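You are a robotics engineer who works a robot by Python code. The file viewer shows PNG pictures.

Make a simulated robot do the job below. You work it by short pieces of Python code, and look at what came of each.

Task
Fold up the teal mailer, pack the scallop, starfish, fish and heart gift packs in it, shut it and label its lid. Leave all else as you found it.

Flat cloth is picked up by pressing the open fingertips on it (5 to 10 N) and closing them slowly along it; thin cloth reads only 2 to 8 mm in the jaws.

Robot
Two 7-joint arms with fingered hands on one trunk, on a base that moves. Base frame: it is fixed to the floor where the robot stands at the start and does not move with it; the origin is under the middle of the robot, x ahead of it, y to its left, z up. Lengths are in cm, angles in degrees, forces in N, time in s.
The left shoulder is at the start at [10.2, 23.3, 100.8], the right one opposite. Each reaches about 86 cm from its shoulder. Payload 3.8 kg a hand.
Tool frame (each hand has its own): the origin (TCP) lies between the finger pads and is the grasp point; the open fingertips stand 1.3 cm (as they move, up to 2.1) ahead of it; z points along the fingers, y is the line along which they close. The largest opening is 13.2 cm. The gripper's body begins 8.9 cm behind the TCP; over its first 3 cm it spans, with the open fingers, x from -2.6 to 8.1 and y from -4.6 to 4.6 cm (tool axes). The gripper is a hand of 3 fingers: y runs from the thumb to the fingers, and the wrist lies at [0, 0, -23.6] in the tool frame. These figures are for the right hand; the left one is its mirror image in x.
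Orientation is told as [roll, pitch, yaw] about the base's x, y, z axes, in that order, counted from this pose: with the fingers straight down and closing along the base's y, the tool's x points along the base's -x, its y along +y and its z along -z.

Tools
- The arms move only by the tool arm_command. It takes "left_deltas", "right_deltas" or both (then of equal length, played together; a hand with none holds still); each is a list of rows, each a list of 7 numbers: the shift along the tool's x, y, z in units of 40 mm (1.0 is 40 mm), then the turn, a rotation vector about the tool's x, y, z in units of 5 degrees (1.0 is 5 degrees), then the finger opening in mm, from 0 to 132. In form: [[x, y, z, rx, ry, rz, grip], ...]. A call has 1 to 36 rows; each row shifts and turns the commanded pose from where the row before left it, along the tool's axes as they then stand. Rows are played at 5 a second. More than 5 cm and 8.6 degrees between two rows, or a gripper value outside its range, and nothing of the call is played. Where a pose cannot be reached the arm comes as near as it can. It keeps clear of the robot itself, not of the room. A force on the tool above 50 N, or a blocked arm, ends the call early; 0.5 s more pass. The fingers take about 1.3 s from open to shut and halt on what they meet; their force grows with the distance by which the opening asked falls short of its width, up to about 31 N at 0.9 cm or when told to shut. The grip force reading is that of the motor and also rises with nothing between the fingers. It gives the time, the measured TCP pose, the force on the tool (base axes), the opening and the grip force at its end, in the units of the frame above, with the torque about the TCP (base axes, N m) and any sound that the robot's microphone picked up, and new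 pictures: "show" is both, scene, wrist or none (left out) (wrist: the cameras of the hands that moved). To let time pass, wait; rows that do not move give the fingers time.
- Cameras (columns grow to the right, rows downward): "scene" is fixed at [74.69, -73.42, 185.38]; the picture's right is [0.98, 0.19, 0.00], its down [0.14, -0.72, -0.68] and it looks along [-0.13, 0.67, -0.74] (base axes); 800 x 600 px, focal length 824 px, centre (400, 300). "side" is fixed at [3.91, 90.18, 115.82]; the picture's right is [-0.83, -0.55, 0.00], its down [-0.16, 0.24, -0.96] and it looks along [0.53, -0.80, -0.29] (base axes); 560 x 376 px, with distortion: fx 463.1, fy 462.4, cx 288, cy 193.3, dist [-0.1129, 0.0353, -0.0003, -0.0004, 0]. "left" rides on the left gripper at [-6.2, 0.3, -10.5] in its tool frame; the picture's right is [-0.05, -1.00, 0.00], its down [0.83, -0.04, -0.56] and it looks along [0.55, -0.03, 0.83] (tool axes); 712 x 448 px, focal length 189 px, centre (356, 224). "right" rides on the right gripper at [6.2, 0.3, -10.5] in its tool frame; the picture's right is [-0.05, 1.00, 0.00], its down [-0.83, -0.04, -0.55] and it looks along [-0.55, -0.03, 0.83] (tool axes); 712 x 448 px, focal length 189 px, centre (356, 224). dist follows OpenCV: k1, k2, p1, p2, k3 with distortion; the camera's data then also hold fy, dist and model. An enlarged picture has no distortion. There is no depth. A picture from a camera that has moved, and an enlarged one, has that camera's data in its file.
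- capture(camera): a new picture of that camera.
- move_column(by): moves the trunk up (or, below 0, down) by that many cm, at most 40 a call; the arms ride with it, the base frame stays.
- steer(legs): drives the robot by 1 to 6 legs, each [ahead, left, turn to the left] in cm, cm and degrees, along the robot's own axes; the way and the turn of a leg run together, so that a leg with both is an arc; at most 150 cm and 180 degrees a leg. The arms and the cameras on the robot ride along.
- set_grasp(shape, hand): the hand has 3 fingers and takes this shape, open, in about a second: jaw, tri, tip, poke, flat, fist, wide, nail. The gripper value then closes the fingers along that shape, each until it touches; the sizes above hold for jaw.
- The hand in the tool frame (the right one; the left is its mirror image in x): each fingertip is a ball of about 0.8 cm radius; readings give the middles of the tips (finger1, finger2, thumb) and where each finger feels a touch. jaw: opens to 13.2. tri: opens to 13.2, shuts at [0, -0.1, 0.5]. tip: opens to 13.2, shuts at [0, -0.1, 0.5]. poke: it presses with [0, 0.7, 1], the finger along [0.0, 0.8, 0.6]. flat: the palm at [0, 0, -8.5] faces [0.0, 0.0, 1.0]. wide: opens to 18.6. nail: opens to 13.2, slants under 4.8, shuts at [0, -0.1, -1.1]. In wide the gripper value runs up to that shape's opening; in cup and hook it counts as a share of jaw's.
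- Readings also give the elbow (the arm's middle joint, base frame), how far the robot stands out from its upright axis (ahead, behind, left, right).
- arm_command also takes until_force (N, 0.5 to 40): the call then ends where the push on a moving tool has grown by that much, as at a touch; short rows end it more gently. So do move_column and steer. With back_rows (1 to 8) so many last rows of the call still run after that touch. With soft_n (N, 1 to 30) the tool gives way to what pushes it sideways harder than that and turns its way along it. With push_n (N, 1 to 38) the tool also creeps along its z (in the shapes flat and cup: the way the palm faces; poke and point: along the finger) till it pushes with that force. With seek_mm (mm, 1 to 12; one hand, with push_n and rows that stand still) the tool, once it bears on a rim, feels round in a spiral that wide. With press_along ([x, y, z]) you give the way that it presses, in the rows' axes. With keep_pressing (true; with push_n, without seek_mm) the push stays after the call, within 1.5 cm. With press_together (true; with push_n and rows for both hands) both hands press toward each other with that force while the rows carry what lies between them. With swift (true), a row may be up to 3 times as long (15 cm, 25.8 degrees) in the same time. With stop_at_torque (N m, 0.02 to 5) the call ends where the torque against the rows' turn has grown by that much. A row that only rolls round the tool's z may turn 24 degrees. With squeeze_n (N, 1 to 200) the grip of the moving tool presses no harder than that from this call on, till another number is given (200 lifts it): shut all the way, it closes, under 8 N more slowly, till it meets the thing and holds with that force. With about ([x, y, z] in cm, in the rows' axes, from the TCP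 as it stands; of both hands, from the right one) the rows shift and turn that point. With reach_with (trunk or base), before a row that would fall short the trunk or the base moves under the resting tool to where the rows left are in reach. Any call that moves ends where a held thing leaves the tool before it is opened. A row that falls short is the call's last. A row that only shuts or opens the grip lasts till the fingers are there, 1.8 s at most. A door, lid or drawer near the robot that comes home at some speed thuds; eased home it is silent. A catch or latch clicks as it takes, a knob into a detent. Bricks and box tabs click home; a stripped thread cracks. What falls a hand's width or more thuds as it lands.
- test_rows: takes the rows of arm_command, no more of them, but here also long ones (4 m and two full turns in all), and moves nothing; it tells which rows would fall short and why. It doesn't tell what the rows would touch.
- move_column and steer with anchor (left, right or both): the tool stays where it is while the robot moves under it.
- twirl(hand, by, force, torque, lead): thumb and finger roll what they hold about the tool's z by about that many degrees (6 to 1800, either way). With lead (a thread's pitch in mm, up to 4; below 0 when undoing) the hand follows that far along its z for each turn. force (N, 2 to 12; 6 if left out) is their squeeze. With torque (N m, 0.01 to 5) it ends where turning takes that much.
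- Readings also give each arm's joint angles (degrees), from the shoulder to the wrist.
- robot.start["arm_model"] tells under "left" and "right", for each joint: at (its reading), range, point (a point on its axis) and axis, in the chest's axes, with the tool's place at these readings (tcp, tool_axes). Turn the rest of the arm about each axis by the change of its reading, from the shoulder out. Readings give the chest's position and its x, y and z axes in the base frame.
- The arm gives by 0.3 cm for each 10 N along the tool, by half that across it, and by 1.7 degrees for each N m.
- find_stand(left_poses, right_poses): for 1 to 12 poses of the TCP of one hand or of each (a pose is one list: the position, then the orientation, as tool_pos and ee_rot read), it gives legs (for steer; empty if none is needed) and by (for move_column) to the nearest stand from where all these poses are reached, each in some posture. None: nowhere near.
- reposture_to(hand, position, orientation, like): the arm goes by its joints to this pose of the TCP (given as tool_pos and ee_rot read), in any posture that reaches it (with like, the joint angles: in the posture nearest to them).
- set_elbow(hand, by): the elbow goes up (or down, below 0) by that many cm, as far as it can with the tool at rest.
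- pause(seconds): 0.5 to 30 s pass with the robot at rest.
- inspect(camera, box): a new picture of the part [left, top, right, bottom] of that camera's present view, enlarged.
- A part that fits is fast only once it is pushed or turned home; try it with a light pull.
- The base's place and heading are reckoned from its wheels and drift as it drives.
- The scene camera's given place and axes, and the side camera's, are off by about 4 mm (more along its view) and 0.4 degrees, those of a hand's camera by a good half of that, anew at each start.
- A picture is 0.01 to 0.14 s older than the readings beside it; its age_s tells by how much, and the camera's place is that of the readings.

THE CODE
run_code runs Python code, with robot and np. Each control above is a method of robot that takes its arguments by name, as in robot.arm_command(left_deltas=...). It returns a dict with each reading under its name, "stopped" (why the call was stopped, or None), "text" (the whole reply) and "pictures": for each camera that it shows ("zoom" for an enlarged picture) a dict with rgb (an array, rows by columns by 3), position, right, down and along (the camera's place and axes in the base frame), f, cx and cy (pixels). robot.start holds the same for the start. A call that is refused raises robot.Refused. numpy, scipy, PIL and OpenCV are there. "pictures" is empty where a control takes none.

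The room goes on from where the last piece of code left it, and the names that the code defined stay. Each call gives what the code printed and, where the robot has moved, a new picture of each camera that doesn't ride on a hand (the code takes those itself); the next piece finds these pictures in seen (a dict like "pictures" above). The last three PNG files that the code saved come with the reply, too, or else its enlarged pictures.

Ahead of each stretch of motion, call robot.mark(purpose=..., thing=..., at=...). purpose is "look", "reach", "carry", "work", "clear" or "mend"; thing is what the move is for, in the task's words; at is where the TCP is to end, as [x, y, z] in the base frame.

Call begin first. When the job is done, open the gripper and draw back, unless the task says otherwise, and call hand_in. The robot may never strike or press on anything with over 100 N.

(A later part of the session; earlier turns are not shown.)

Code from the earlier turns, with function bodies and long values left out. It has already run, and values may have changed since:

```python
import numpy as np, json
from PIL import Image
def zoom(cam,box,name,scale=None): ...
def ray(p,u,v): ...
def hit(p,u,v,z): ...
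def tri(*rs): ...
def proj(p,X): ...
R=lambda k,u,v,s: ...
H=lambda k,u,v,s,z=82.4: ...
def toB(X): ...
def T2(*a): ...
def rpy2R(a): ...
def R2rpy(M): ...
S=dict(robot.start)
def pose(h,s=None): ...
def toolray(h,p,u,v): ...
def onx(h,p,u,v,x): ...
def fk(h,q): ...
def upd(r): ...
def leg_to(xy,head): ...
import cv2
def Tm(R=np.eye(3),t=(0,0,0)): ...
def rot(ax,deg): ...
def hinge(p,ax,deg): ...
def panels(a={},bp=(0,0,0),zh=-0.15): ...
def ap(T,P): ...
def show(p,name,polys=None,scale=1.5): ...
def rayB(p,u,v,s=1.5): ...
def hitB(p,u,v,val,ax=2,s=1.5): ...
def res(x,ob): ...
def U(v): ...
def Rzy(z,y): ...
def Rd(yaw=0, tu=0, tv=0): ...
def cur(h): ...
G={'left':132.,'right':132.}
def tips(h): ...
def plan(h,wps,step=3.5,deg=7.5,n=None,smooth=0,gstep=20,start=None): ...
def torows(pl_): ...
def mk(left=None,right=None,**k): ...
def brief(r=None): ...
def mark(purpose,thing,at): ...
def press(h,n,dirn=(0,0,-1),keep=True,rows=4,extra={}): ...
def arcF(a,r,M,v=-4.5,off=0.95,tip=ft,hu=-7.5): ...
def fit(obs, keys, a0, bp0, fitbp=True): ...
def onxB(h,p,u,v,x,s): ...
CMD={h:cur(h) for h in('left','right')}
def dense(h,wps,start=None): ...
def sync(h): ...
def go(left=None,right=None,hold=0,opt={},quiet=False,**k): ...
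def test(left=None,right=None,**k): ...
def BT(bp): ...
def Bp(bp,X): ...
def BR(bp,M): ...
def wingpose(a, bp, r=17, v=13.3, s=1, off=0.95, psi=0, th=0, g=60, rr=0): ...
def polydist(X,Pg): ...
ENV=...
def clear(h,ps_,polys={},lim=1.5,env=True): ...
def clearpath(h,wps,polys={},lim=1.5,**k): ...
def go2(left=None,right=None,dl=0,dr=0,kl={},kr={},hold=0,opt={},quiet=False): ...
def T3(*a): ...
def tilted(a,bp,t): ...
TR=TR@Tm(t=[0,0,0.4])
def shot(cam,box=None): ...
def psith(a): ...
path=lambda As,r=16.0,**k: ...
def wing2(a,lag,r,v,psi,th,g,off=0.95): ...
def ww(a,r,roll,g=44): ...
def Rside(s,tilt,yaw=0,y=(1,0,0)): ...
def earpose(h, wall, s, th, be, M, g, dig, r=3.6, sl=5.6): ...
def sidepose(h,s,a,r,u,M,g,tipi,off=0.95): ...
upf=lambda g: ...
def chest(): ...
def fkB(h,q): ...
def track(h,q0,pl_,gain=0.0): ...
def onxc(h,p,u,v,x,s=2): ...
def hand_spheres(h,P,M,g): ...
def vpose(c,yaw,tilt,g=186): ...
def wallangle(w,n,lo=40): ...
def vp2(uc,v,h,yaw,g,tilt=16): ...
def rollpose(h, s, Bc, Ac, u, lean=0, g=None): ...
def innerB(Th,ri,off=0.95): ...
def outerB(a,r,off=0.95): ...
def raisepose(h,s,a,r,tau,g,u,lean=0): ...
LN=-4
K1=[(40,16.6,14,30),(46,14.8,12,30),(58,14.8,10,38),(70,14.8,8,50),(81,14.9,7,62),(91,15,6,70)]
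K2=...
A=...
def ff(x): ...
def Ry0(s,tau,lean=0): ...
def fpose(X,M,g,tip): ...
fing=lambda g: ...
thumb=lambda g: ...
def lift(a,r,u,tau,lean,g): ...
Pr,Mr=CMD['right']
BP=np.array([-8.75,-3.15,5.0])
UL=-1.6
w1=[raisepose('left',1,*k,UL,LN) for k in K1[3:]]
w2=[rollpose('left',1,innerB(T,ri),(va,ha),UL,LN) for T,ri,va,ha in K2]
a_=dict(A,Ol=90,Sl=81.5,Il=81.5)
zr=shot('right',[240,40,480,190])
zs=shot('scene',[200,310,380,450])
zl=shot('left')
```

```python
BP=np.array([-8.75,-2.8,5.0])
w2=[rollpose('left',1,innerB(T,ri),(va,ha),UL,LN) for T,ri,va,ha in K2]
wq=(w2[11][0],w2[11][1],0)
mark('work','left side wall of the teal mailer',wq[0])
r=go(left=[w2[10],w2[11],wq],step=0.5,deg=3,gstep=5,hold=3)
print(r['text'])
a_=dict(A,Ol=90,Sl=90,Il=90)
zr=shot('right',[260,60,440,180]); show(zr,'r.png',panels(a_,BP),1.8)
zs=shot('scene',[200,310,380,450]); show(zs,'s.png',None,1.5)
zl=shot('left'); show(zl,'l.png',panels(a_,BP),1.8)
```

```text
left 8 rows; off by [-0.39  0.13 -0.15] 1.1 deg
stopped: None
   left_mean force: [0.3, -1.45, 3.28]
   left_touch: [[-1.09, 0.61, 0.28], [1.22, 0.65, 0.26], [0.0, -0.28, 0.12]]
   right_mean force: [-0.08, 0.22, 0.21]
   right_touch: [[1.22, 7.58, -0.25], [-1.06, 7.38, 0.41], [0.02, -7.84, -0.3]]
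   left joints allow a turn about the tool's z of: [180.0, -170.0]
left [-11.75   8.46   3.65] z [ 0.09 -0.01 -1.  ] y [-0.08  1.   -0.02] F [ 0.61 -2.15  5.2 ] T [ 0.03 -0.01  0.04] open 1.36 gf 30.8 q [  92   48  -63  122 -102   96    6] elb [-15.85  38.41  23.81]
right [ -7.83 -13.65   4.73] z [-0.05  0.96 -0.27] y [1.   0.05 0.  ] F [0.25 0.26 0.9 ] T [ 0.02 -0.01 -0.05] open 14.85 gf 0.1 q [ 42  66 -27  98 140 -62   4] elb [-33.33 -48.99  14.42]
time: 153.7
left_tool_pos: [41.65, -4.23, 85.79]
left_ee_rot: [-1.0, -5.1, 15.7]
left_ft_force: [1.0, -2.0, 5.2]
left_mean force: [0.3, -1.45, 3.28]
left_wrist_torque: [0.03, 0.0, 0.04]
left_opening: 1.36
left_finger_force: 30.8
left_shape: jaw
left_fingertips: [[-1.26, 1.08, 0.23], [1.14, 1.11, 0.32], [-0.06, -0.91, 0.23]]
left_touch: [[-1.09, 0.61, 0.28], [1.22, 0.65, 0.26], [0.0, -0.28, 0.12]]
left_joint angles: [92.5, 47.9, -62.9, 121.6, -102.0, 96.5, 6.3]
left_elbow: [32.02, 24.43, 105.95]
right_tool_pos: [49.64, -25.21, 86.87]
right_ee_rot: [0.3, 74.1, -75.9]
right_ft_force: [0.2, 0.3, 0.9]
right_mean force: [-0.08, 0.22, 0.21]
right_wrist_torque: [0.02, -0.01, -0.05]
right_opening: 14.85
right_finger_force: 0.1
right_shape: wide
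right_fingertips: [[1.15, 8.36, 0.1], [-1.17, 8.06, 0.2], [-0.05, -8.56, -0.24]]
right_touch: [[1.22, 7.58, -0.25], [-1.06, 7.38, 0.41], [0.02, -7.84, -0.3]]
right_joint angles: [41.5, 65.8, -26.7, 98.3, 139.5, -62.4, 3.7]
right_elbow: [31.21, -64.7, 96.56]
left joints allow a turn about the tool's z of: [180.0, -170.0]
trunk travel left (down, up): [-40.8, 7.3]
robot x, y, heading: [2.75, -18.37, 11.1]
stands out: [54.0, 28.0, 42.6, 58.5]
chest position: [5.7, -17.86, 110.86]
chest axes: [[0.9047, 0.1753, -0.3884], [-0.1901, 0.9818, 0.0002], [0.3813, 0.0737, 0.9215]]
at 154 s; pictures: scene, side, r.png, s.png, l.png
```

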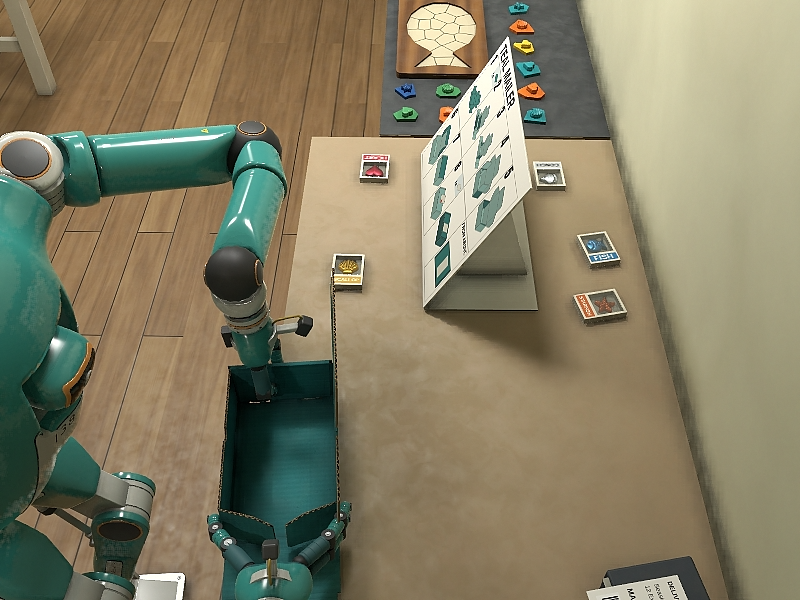

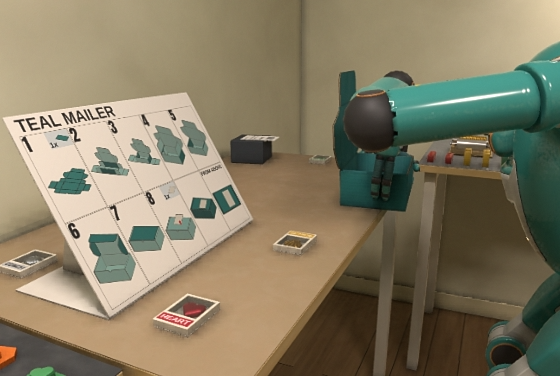

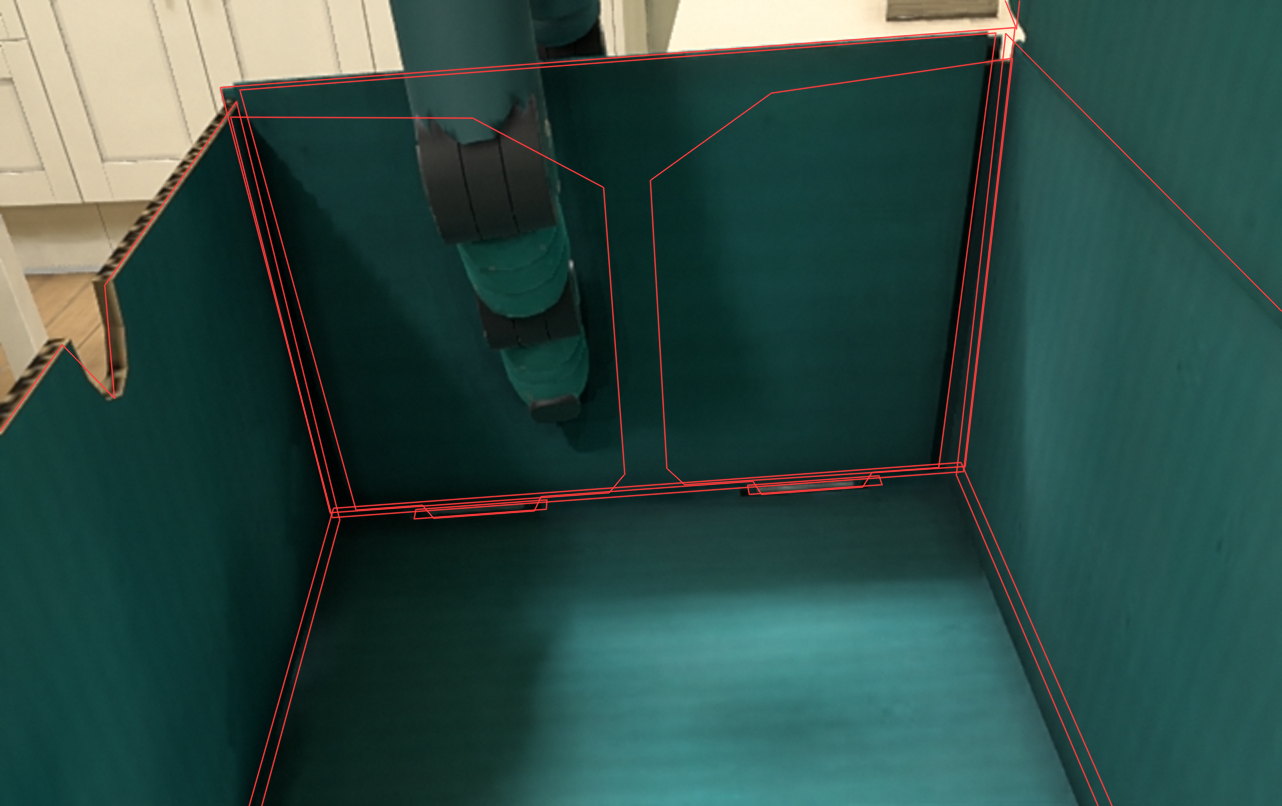

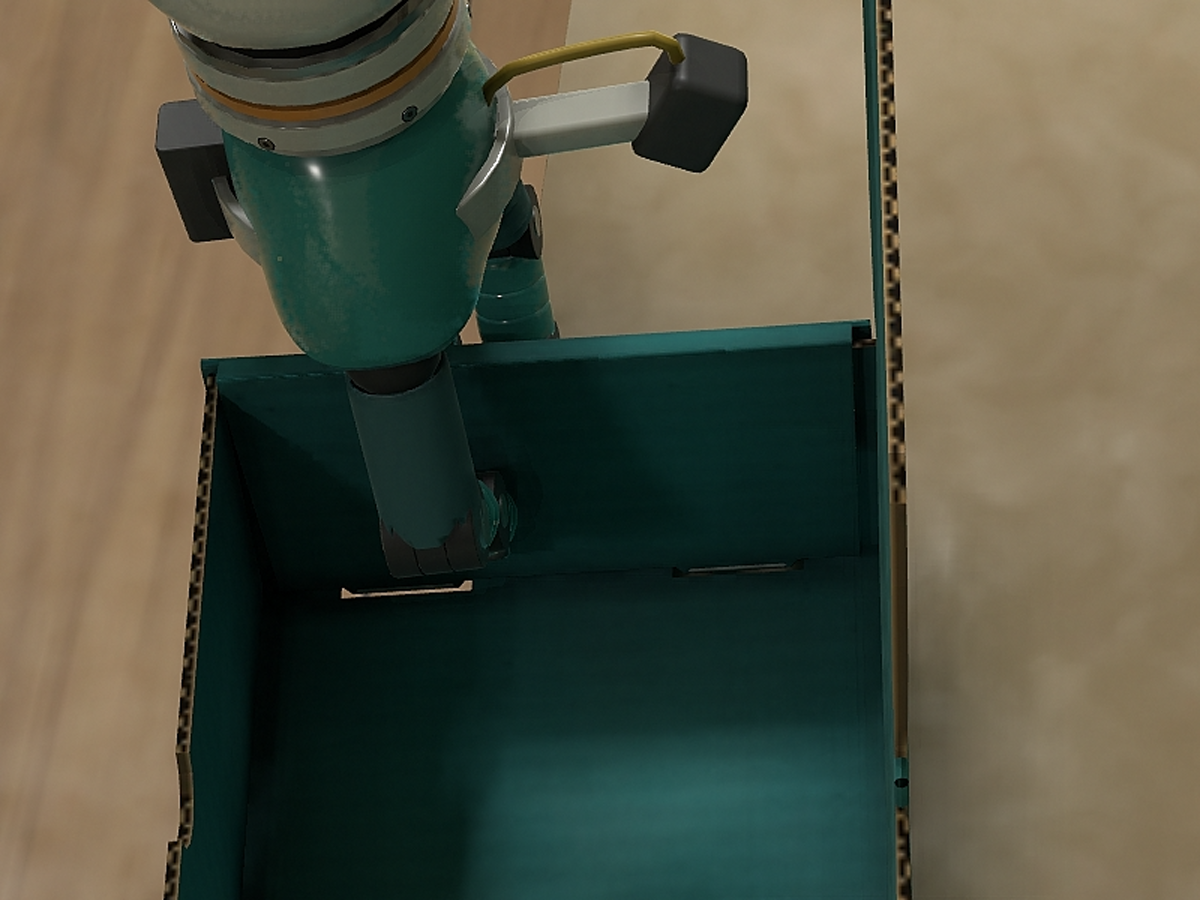

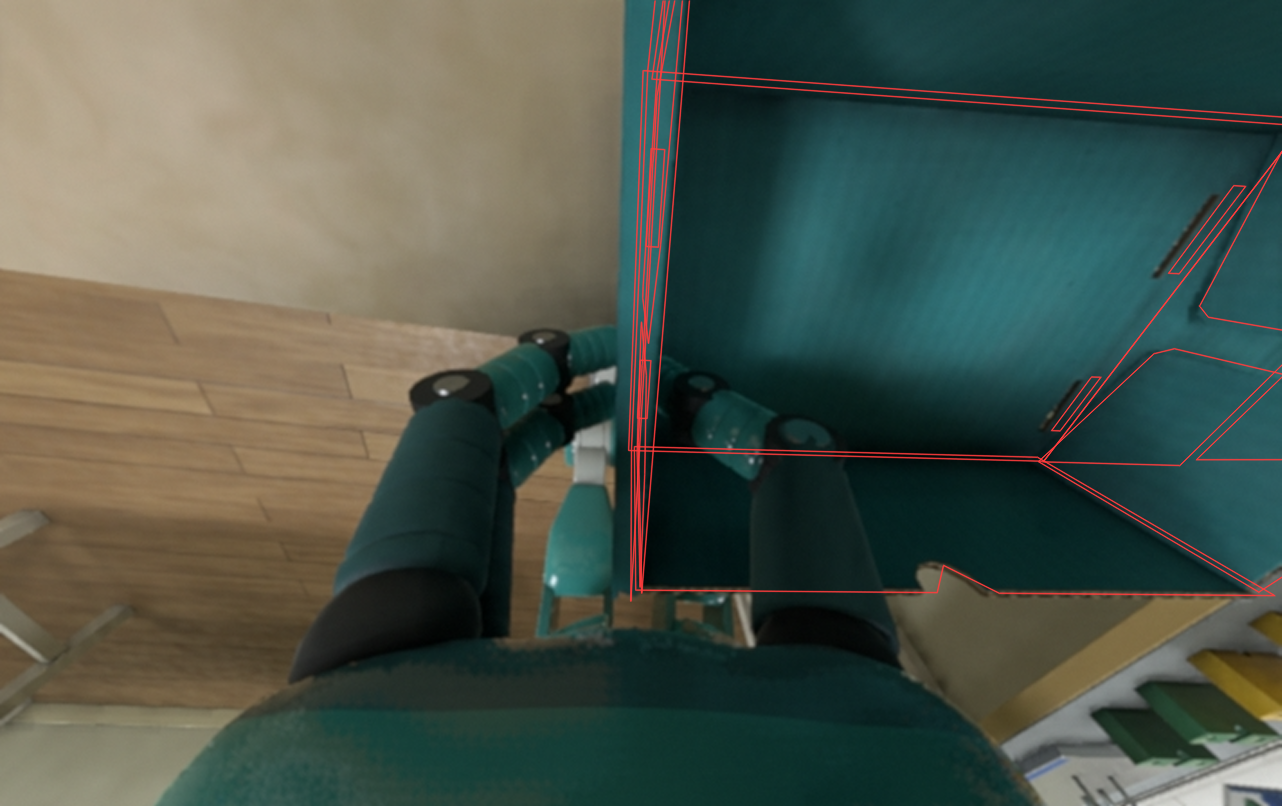

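```python
def boost(p,name,gain=2.5,scale=1.5):
    im=p['rgb'].astype(float)/255; im=np.clip(im*gain,0,1)**0.8
    Image.fromarray(cv2.resize((im*255).astype(np.uint8),None,fx=scale,fy=scale,interpolation=cv2.INTER_CUBIC)).save(name)
zs=shot('scene',[225,340,345,430]); boost(zs,'s.png')
zr=shot('right',[295,100,415,165]); boost(zr,'r.png',1.6,1.8)
zd=shot('side',[320,140,430,225]); boost(zd,'d.png',1.5,2)
```

```text
at 154 s; pictures: s.png, r.png, d.png
```

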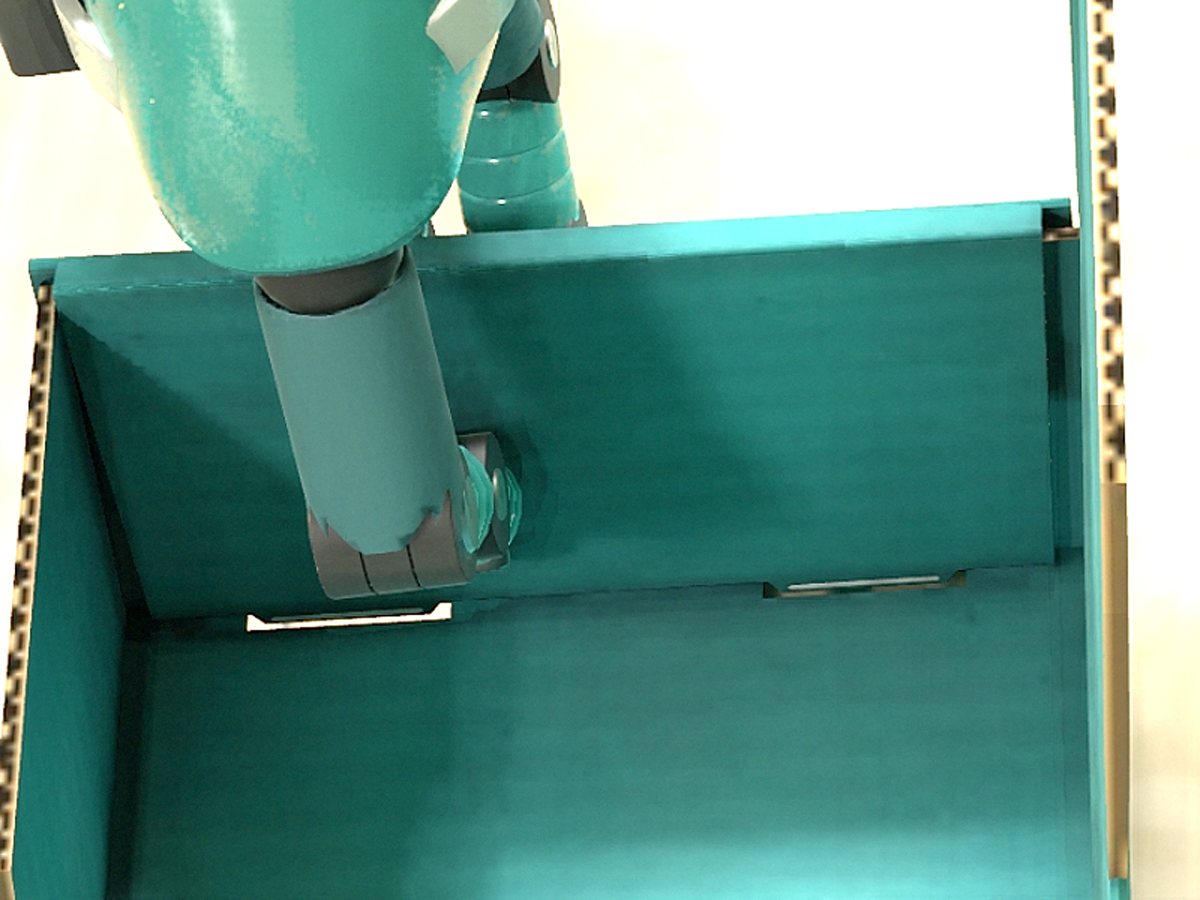

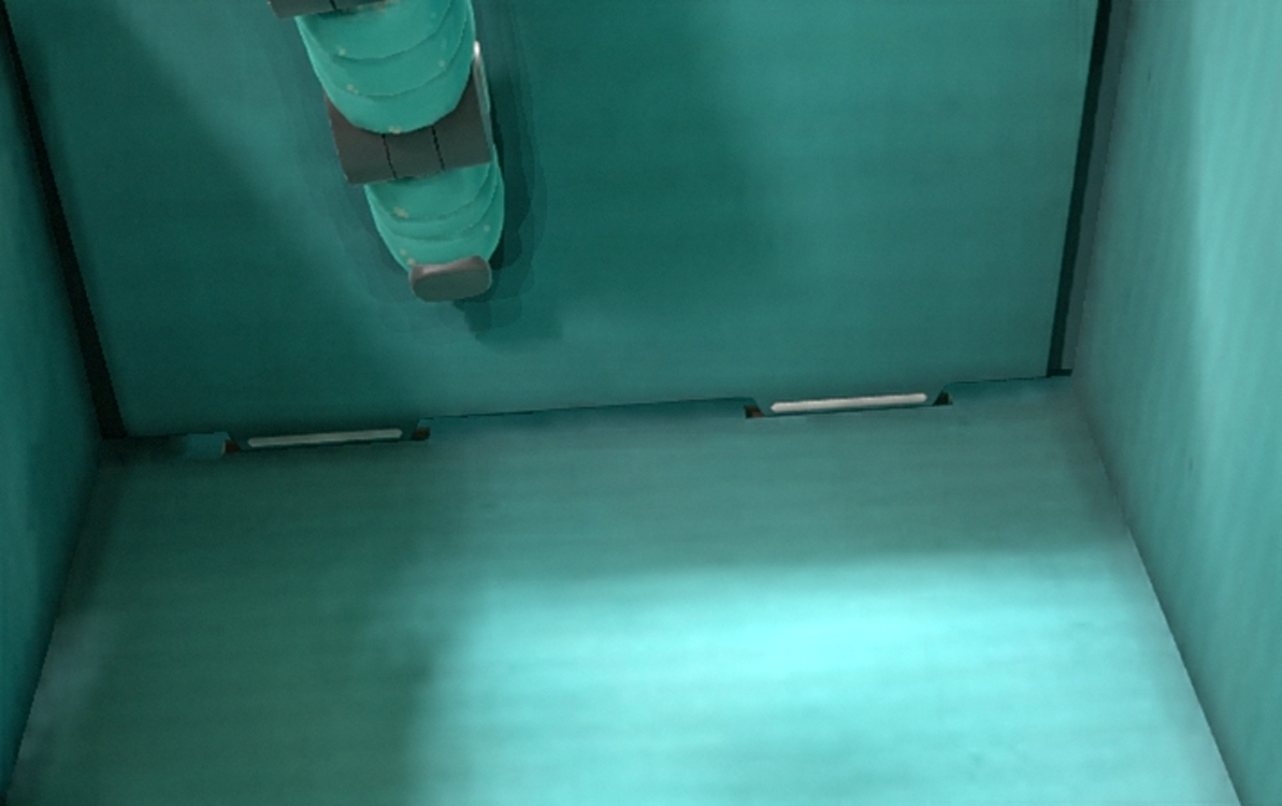

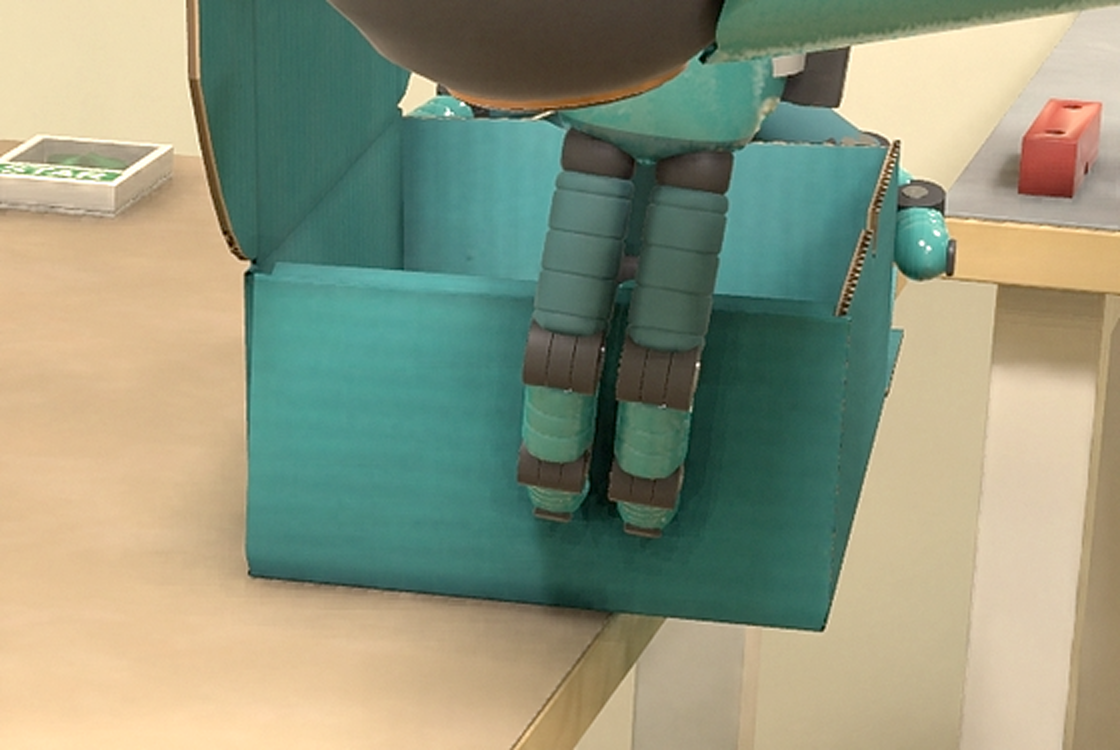

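```python
BPnow=BP.copy(); BP=np.array([-4.8,5.0,-14.])
def Mr_(tilt,yaw,roll):
    M=Rside(-1,tilt,yaw); return rot(M[:,2],-roll)@M
print(Mr_(0,0,90))
def liftR(a,r,u,tilt,yaw,roll,g,extra=0):
    M=Mr_(tilt,yaw,roll); er=np.array([0,-np.cos(np.radians(a)),np.sin(np.radians(a))]); n=np.array([0,np.sin(np.radians(a)),np.cos(np.radians(a))])
    X,rad,nm=hand_spheres('right',np.zeros(3),M,g); X=X-M@fing(g)
    m=(X@er+r<17.2+rad*0.5)&(X[:,0]+u>-7.3); off=((X@n+rad)[m]).max()+0.15+extra
    return fpose(np.array([u,-11.6,-0.15])+r*er-off*n,M,g,fing)
KR=[(0,14.6,-4.6,24,-8,0,10,0.4),(12,14.4,-4.4,24,-8,0,10),(24,14.2,-3.6,23,-8,25,15),(36,14.2,-2.6,21,-7,55,20),(47,14.4,-1.6,19,-6,80,28),(57,14.6,-0.8,16,-5,90,36),(68,14.8,0,12,-4,90,48)]
wr=[liftR(*k) for k in KR]
UR=0.0
v1=[raisepose('right',-1,*k,UR,LN) for k in K1[4:]]; v2=[rollpose('right',-1,innerB(T,ri),(va,ha),UR,LN) for T,ri,va,ha in K2]
print(v1[0][1][:,2],wr[-1][1][:,2])
ENV['nb']=np.array([[-13,-42,0.],[-100,-42,0],[-100,-80,0],[-13,-80,0]]); ENV['blocks']=np.array([[-13,-47,4.5],[-100,-47,4.5],[-100,-80,4.5],[-13,-80,4.5]])
A2=dict(A,F=84,B=84,Ol=90,Sl=90,Il=90,eFr=90,eBr=90)
for w,k in zip(wr,KR): print(k[0],w[0],'wrist',w[0]-23.6*w[1][:,2],clear('right',w,panels(dict(A2,Or=k[0]),BP),2))
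T_=BT(BP)@np.linalg.inv(BT(BPnow)); Pr,Mr=CMD['right']; cr=(ap(T_,Pr),T_[:3,:3]@Mr,156)
pre=fpose([-5,-31.5,3],Mr_(24,-8,0),10,fing)
path=[cr,pre]+wr+v1+v2
pl_=plan('right',path,step=4,deg=10,gstep=200); Q,Ms,gs=pl_
tr=track('right',S['right_joint angles'],(ap(TR,Q),TR[:3,:3]@Ms,gs))
for (q,e),p in zip(tr,Q[1:]): print(p,q.round(0),ap(np.linalg.inv(TR),e))
BP=BPnow.copy()
```

```text
[[-1.  0.  0.]
 [ 0.  0.  1.]
 [ 0.  1.  0.]]
[ 0.31  0.94 -0.12] [ 0.3   0.93 -0.21]
0 [-16.98 -19.25  -3.84] wrist [-25.05 -39.24   5.76] {'table': (0.8, 'f1p'), 'Ir': (0.6, 'f1m')}
12 [-16.8  -19.37   0.25] wrist [-24.88 -39.36   9.85] {'table': (1.1, 'f2m'), 'Ir': (0.3, 'f1m')}
24 [-16.1  -19.27   2.53] wrist [-24.24 -39.41  11.76] {'Ir': (0.2, 'f1m')}
36 [-14.61 -18.85   4.85] wrist [-22.5  -39.42  13.3 ] {'Ir': (0.2, 'f1m')}
47 [-12.61 -17.63   7.28] wrist [-20.24 -38.6   14.97] {'Ir': (0.2, 'f1m')}
57 [-10.91 -15.75   9.17] wrist [-18.29 -37.2   15.67] {'Ir': (0.2, 'f1tip')}
68 [ -9.53 -13.66  10.16] wrist [-16.67 -35.61  15.07] {'Ir': (0.2, 'f1tip')}
[-7.54 -9.7   4.58] [ 508.  201. 1082. -937.  557. -676. -876.] [-128.69    7.77  -67.05]
[-7.36 -5.82  4.58] [  -277.  -1523. -15550.  -1684.  16562.    939.    238.] [-105.13   39.15  -56.84]
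[-9.2  -8.6   4.36] [  -239.  -2142. -14898.  -1585.  17497.   1340.  -1233.] [-67.71   7.72 -50.8 ]
[-11.2  -11.93   4.11] [ 11602.  -1440. -12445.   8627.  28086.    985.   3978.] [-75.31   8.68 -73.91]
[-13.2  -15.25   3.87] [ 10795.  -2090. -12865.   9000.  27832.   1416.   3102.] [-113.75  -22.52  -61.02]
[-15.2  -18.57   3.62] [  9936.   -995. -11960.   7347.  28411.    671.   1725.] [-107.63  -15.11  -28.68]
[-17.2  -21.89   3.38] [ 11940.   2848. -12832.   6900.  32372.   1959.  11049.] [-87.68  22.88 -79.03]
[-18.44 -23.67   2.34] [ 11173.   2186. -13469.   7332.  30408.   2010.  11206.] [-111.62   -4.09  -83.3 ]
[-17.71 -21.45  -0.76] [ 11776.   1087. -14713.   7872.  30011.   2356.  12801.] [-129.83   18.38  -35.07]
[-16.98 -19.25  -3.81] [ 10669.    870. -13768.   7755.  31267.    584.  13816.] [-96.57 -21.7  -61.17]
[-16.81 -19.37   0.07] [ 11375.    -51. -10714.   8403.  33784.   2113.  13469.] [-103.54   40.05  -44.34]
[-16.54 -19.33   1.1 ] [ 11374.    135. -10253.   9091.  34763.   2165.  12472.] [-99.04 -23.46 -55.98]
[-16.27 -19.29   1.98] [  4713.   -221. -15196.  12864.  33576.   -235.   8466.] [-105.04  -16.59  -32.55]
[-15.92 -19.22   2.81] [  4043.    316. -14454.  11616.  33931.    642.   8588.] [-86.15  33.23 -66.63]
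[-15.44 -19.08   3.55] [  4292.   -554. -13137.  11597.  31196.   1461.   5582.] [-84.66  -4.87 -30.53]
[-14.97 -18.95   4.29] [  2642.   -803. -11272.  11704.  31696.   1964.   5206.] [-106.1    37.62  -62.81]
[-14.42 -18.74   5.07] [ 13356.  -2292. -16639.  12075.  26077.    116.   4420.] [-106.15   28.55  -30.45]
[-13.66 -18.27   6.01] [ 14419.  -1939. -17579.  12382.  24124.   -887.   5499.] [-97.1   29.55 -31.55]
[-12.9  -17.81   6.94] [ 12861.    352. -17162.  17645.  23722.   1722.   4766.] [-127.29   25.58  -37.52]
[-11.65 -16.57   8.35] [ 12128.    851. -16520.  10099.  24215.   4968.   3826.] [-96.69 -23.21 -55.07]
[ -9.88 -14.19   9.91] [ 12719.    795. -17101.  10611.  24062.   5411.   1903.] [-84.59 -20.15 -46.08]
[ -8.72 -10.58  10.56] [ 12069.   1049. -15085.  10831.  24427.   6447.   1917.] [-96.25  36.21 -35.13]
[-7.97 -7.56 10.67] [ 11630.    104. -15109.   9821.  24872.   6181.   1945.] [-100.51  -22.75  -41.07]
[-7.74 -6.66 10.79] [ 11065.   -981. -14444.   8815.  25434.   6256.   1965.] [-112.5   -21.54  -41.64]
[-7.53 -5.8  10.64] [ 11067.   -612. -14468.   9080.  25670.   6037.   1051.] [-108.62  -22.69  -42.58]
[-7.34 -5.07 10.23] [ 11302.    409. -14263.   8903.  25994.   5415.   1015.] [-76.95  -8.83 -36.44]
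[-7.19 -4.45  9.64] [ 12382.    -25. -14338.   9908.  27292.   3889.    452.] [-76.73  28.83 -44.14]
[-7.07 -3.96  8.87] [ 11601.  -3846. -14385.  10706.  26803.   6159.   3561.] [-104.68  -21.87  -40.06]
[-6.99 -3.64  7.94] [ 10501.  -3058. -12975.   9922.  26228.   6875.   4264.] [-117.54    6.55  -26.2 ]
[-6.99 -3.64  6.87] [ 11283.  -2020. -10706.  10122.  27063.   6764.   8063.] [-121.57  -16.28  -48.37]
[-7.1  -4.07  5.53] [ 11503.  -2347. -11123.  10926.  27133.   7136.   9242.] [-82.44   0.52 -30.22]
[-7.57 -5.97  3.79] [19389. -2595. -5665. 11480. 28247.  6848.  7807.] [-103.61   38.81  -61.85]
at 154 s; pictures: none, as the robot has not moved
```

```python
print(fkB('right',np.array(S['right_joint angles']))[0],cur('right')[0])
tr=track('right',S['right_joint angles'],pl_)
for (q,e),p in zip(tr,Q[1:]): print(p,q.round(0),e)
```

```text
[ -7.93 -13.53   4.76] [ -7.83 -13.65   4.73]
[-7.54 -9.7   4.58] [ 39.  66. -29. 108. 134. -45.  11.] [-34.44 -49.19  14.18]
[-7.36 -5.82  4.58] [ 42.  67. -37. 117. 124. -25.  24.] [-33.77 -49.25  14.91]
[-9.2  -8.6   4.36] [ 35.  72. -32. 121. 127. -25.  22.] [-36.61 -51.04  16.44]
[-11.2  -11.93   4.11] [ 25.  76. -24. 123. 131. -26.  16.] [-40.02 -52.56  18.06]
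[-13.2  -15.25   3.87] [ 13.  79. -15. 125. 136. -28.  11.] [-43.48 -53.63  19.83]
[-15.2  -18.57   3.62] [  1.  80.  -4. 125. 141. -31.   5.] [-46.91 -54.24  21.6 ]
[-17.2  -21.89   3.38] [-12.  80.   7. 125. 144. -35.   0.] [-50.27 -54.39  23.14]
[-18.44 -23.67   2.34] [-18.  78.  10. 124. 144. -37.  -2.] [-52.14 -54.22  23.31]
[-17.71 -21.45  -0.76] [ -8.  78.  -3. 123. 141. -32.  -3.] [-50.03 -54.04  21.11]
[-16.98 -19.25  -3.81] [  1.  75. -14. 121. 137. -29.  -2.] [-48.18 -53.45  18.46]
[-16.81 -19.37   0.07] [ -3.  80.  -7. 125. 140. -28.   0.] [-47.99 -54.23  21.6 ]
[-16.54 -19.33   1.1 ] [ -4.  79.  -4. 126. 138. -29.  -5.] [-48.38 -54.17  21.31]
[-16.27 -19.29   1.98] [ -4.  78.  -2. 126. 135. -31. -11.] [-48.76 -54.04  20.77]
[-15.92 -19.22   2.81] [ -4.  76.   0. 126. 132. -33. -17.] [-49.02 -53.84  20.  ]
[-15.44 -19.08   3.55] [ -2.  74.   2. 126. 130. -35. -24.] [-49.11 -53.56  18.95]
[-14.97 -18.95   4.29] [ -1.  72.   3. 126. 128. -37. -31.] [-49.06 -53.23  17.87]
[-14.42 -18.74   5.07] [  1.  70.   4. 125. 126. -40. -37.] [-48.81 -52.88  16.8 ]
[-13.66 -18.27   6.01] [  3.  68.   5. 125. 124. -42. -44.] [-48.18 -52.49  15.72]
[-12.9  -17.81   6.94] [  6.  67.   5. 125. 122. -44. -50.] [-47.4  -52.06  14.68]
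[-11.65 -16.57   8.35] [ 11.  64.   4. 124. 120. -45. -57.] [-45.79 -51.35  13.25]
[ -9.88 -14.19   9.91] [ 18.  61.   0. 122. 120. -45. -60.] [-43.26 -50.    11.19]
[ -8.72 -10.58  10.56] [ 23.  55.  -5. 121. 118. -42. -61.] [-41.37 -47.86   8.5 ]
[-7.97 -7.56 10.67] [ 28.  56. -12. 122. 112. -37. -55.] [-38.72 -47.57   9.02]
[-7.74 -6.66 10.79] [ 37.  66. -20. 126. 102. -34. -38.] [-35.13 -49.56  14.34]
[-7.53 -5.8  10.64] [ 49.  71. -29. 128.  92. -38. -22.] [-31.64 -49.67  18.4 ]
[-7.34 -5.07 10.23] [ 60.  71. -35. 128.  85. -47. -10.] [-28.33 -48.37  20.33]
[-7.19 -4.45  9.64] [ 69.  67. -40. 127.  82. -59.  -3.] [-24.99 -46.22  21.47]
[-7.07 -3.96  8.87] [ 78.  63. -45. 125.  80. -70.   1.] [-21.8  -43.48  22.52]
[-6.99 -3.64  7.94] [ 85.  58. -51. 121.  80. -79.   4.] [-19.04 -40.36  23.56]
[-6.99 -3.64  6.87] [ 91.  53. -56. 117.  80. -88.   6.] [-16.87 -37.16  24.48]
[-7.1  -4.07  5.53] [ 95.  48. -61. 112.  81. -95.   7.] [-15.33 -34.14  25.08]
[-7.57 -5.97  3.79] [ 93.  49. -62. 113.  79. -95.   7.] [-15.82 -35.07  24.54]
at 154 s; pictures: none, as the robot has not moved
```

```python
BPnow=np.array([-8.85,-2.65,5.0]); BP2=np.array([-4.8,5.0,-14.])
def carry(h,b0,b1,n=4,dz=0):
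    P,M=CMD[h]; out=[]
    for t in np.arange(1,n+1)/n:
        T_=BT(b0+(b1-b0)*t)@np.linalg.inv(BT(b0)); out.append((ap(T_,P)+[0,0,dz],T_[:3,:3]@M,G[h]))
    return out
cl=carry('left',BPnow,BP2,dz=0.08); cr=carry('right',BPnow,BP2)
test(left=cl,right=cr)
mark('carry','teal mailer',cl[-1][0])
# same rows for both hands, so that they stay rigid to each other
P0={h:CMD[h] for h in CMD}
def rigid(b0,b1,n,hands=('left','right'),dz={},opt={}):
    rows={}; ts=np.arange(n+1)/n; ts=0.5*ts+0.5*(3*ts**2-2*ts**3)
    for h in hands:
        P,M=CMD[h]; Q=[];Ms=[]
        for i,t in enumerate(ts):
            T_=BT(b0+(b1-b0)*t)@np.linalg.inv(BT(b0)); Q.append(ap(T_,P)+[0,0,dz.get(h,0)*min(i,1)]); Ms.append(T_[:3,:3]@M)
        rows[h+'_deltas']=torows((np.array(Q),np.array(Ms),[G[h]]*(n+1))); CMD[h]=(Q[-1],Ms[-1])
    r=upd(robot.arm_command(**rows,**opt)); brief(r); return r
r=rigid(BPnow,BP2,10,dz={'left':0.08})
BP=BP2.copy(); A.update(Ol=90,Sl=90,Il=90)
zr=shot('right',[200,40,520,280]); show(zr,'r.png',panels(A,BP),1.8)
zs=shot('scene',[180,220,460,600]); show(zs,'s.png',panels(A,BP),1.5)
```

```text
2 rows: ['every row is in reach']
stopped: None
   left_touch: [[-1.14, 0.62, 0.3], [1.21, 0.65, 0.32], [0.02, -0.31, 0.18]]
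   right_touch: [[1.19, 7.63, -0.26], [-1.01, 7.43, 0.53], [0.01, -7.7, -0.32]]
   left joints allow a turn about the tool's z of: [140.0, -210.0]
   right joints allow a turn about the tool's z of: [180.0, -210.0]
left [-3.96 16.44  3.68] z [ 0.08 -0.03 -1.  ] y [ 0.24  0.97 -0.01] F [ 0.05  1.31 -0.1 ] T [0.01 0.01 0.03] open 1.3 gf 31.3 q [ 90  59 -61 111 -99  90 -34] elb [-18.58  43.95  25.63]
right [-7.34 -5.6   4.89] z [ 0.26  0.93 -0.27] y [ 0.96 -0.27 -0.  ] F [-0.73 -1.18 -1.1 ] T [-0.    0.03 -0.04] open 14.87 gf 1.0 q [ 42  68 -38 118 124 -24  24] elb [-33.63 -49.25  15.18]
at 156 s; pictures: scene, side, r.png, s.png
```

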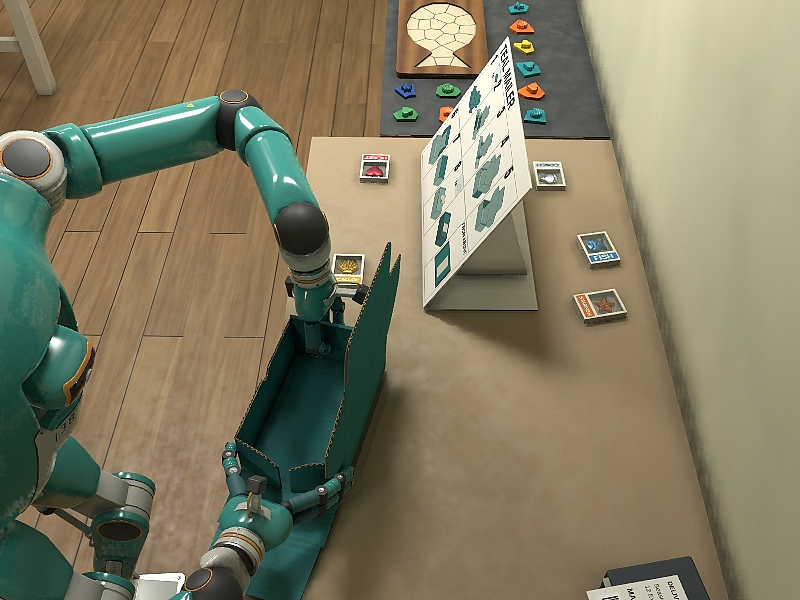

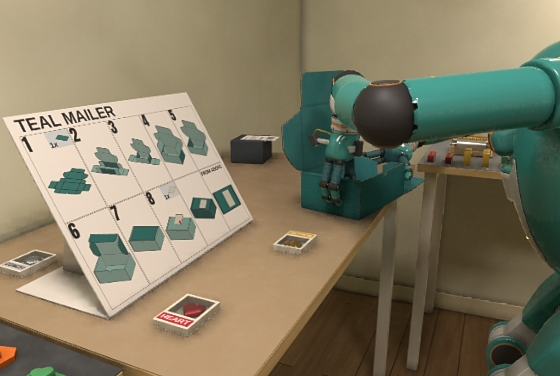

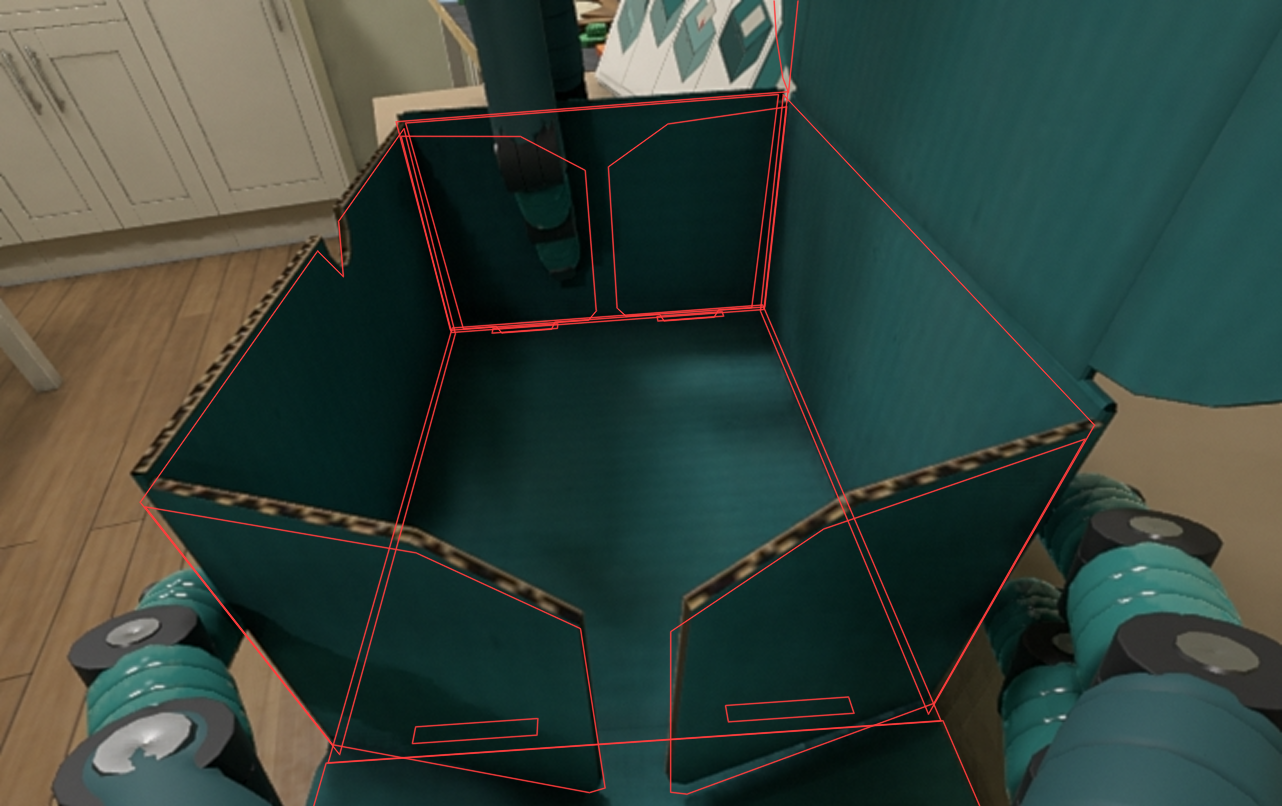

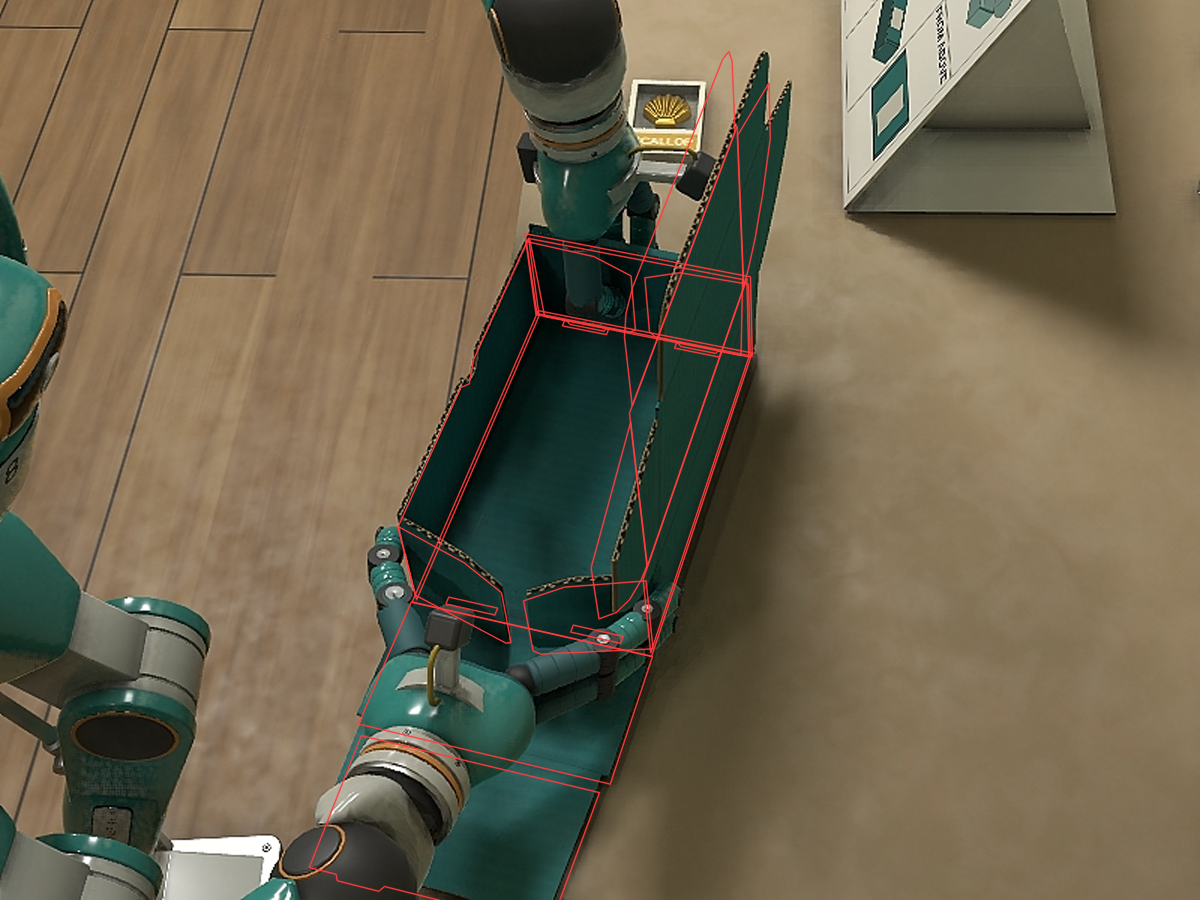

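```python
P,M=cur('left'); mark('work','left inner wall of the teal mailer',P-[0,0,0.6])
r=press('left',22,keep=False,rows=8,extra=dict(squeeze_n=12)); sync('left')
zr=shot('right',[295,100,415,165]); boost(zr,'r.png',1.6,1.8)
```

```text
stopped: None
   left_mean force: [-1.62, 1.32, 12.99]
   left_touch: [[-1.01, 0.68, 0.28], [1.15, 0.63, 0.33], [-0.07, -0.29, 0.05]]
   right_mean force: [0.72, -0.74, 0.13]
   right_touch: [[1.17, 7.53, -0.09], [-0.97, 7.48, 0.51], [0.05, -7.67, -0.2]]
   left joints allow a turn about the tool's z of: [140.0, -210.0]
left [-3.9  16.31  2.64] z [ 0.09 -0.03 -1.  ] y [ 0.24  0.97 -0.01] F [-0.48  1.21 14.1 ] T [ 0.05 -0.03  0.04] open 1.48 gf 12.1 q [  88   59  -61  111 -101   89  -34] elb [-18.98  44.32  24.96]
right [-7.33 -5.64  4.95] z [ 0.26  0.93 -0.27] y [ 0.96 -0.27 -0.  ] F [ 0.27 -1.27  0.8 ] T [-0.   -0.02 -0.05] open 14.86 gf 0.3 q [ 42  68 -38 118 124 -24  24] elb [-33.47 -49.28  15.18]
at 158 s; pictures: scene, side, r.png
```

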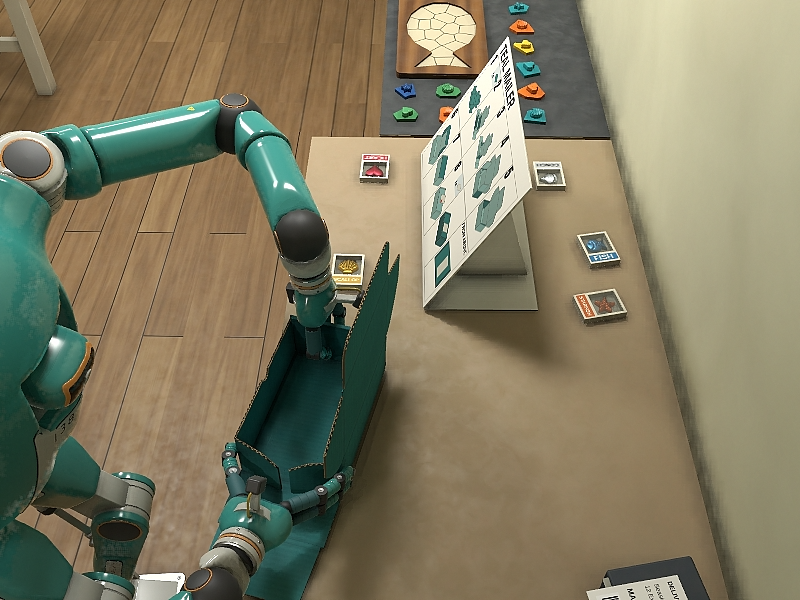

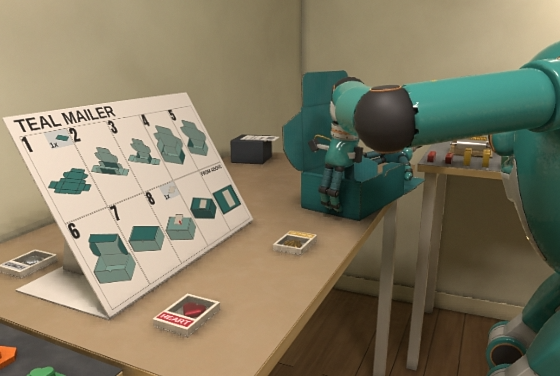

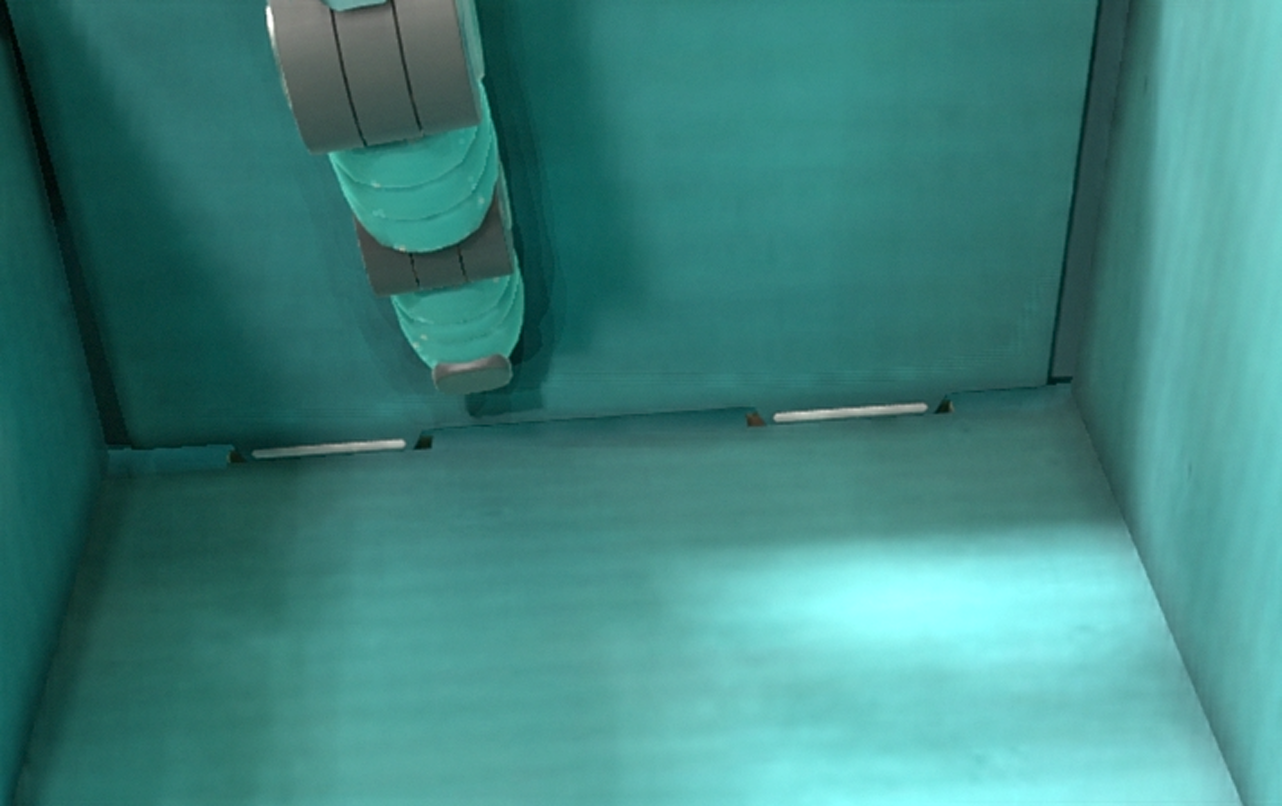

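```python
P,M=cur('left'); M=CMD['left'][1]
G['left']=9
mark('clear','left wall of the teal mailer',P)
r=go(left=[(P+[0.25,0,0.25],M,22)],gstep=4,step=0.3,hold=2)
zr=shot('right',[295,100,415,165]); boost(zr,'r.png',1.6,1.8)
zr2=shot('right',[260,60,440,180]); boost(zr2,'r2.png',1.3,1.8)
```

```text
left 6 rows; off by [-0.04  0.14 -0.54] 0.4 deg
stopped: None
   left_mean force: [-0.09, -0.36, 0.11]
   right_mean force: [0.04, -0.03, -0.11]
   right_touch: [-, [-0.97, 7.5, 0.58], [0.01, -7.76, -0.11]]
   left joints allow a turn about the tool's z of: [140.0, -210.0]
left [-3.69 16.45  2.35] z [ 0.08 -0.03 -1.  ] y [ 0.24  0.97 -0.01] F [-0.33 -0.14  0.6 ] T [0.02 0.03 0.  ] open 2.11 gf 0.0 q [  88   59  -61  110 -101   89  -34] elb [-18.98  44.32  24.96]
right [-7.26 -5.53  4.84] z [ 0.26  0.93 -0.27] y [ 0.96 -0.27 -0.  ] F [ 0.26 -0.76  0.1 ] T [ 0.02 -0.    0.  ] open 14.82 gf 0.8 q [ 42  68 -38 118 124 -24  24] elb [-33.37 -49.29  15.39]
at 160 s; pictures: scene, side, r.png, r2.png
```

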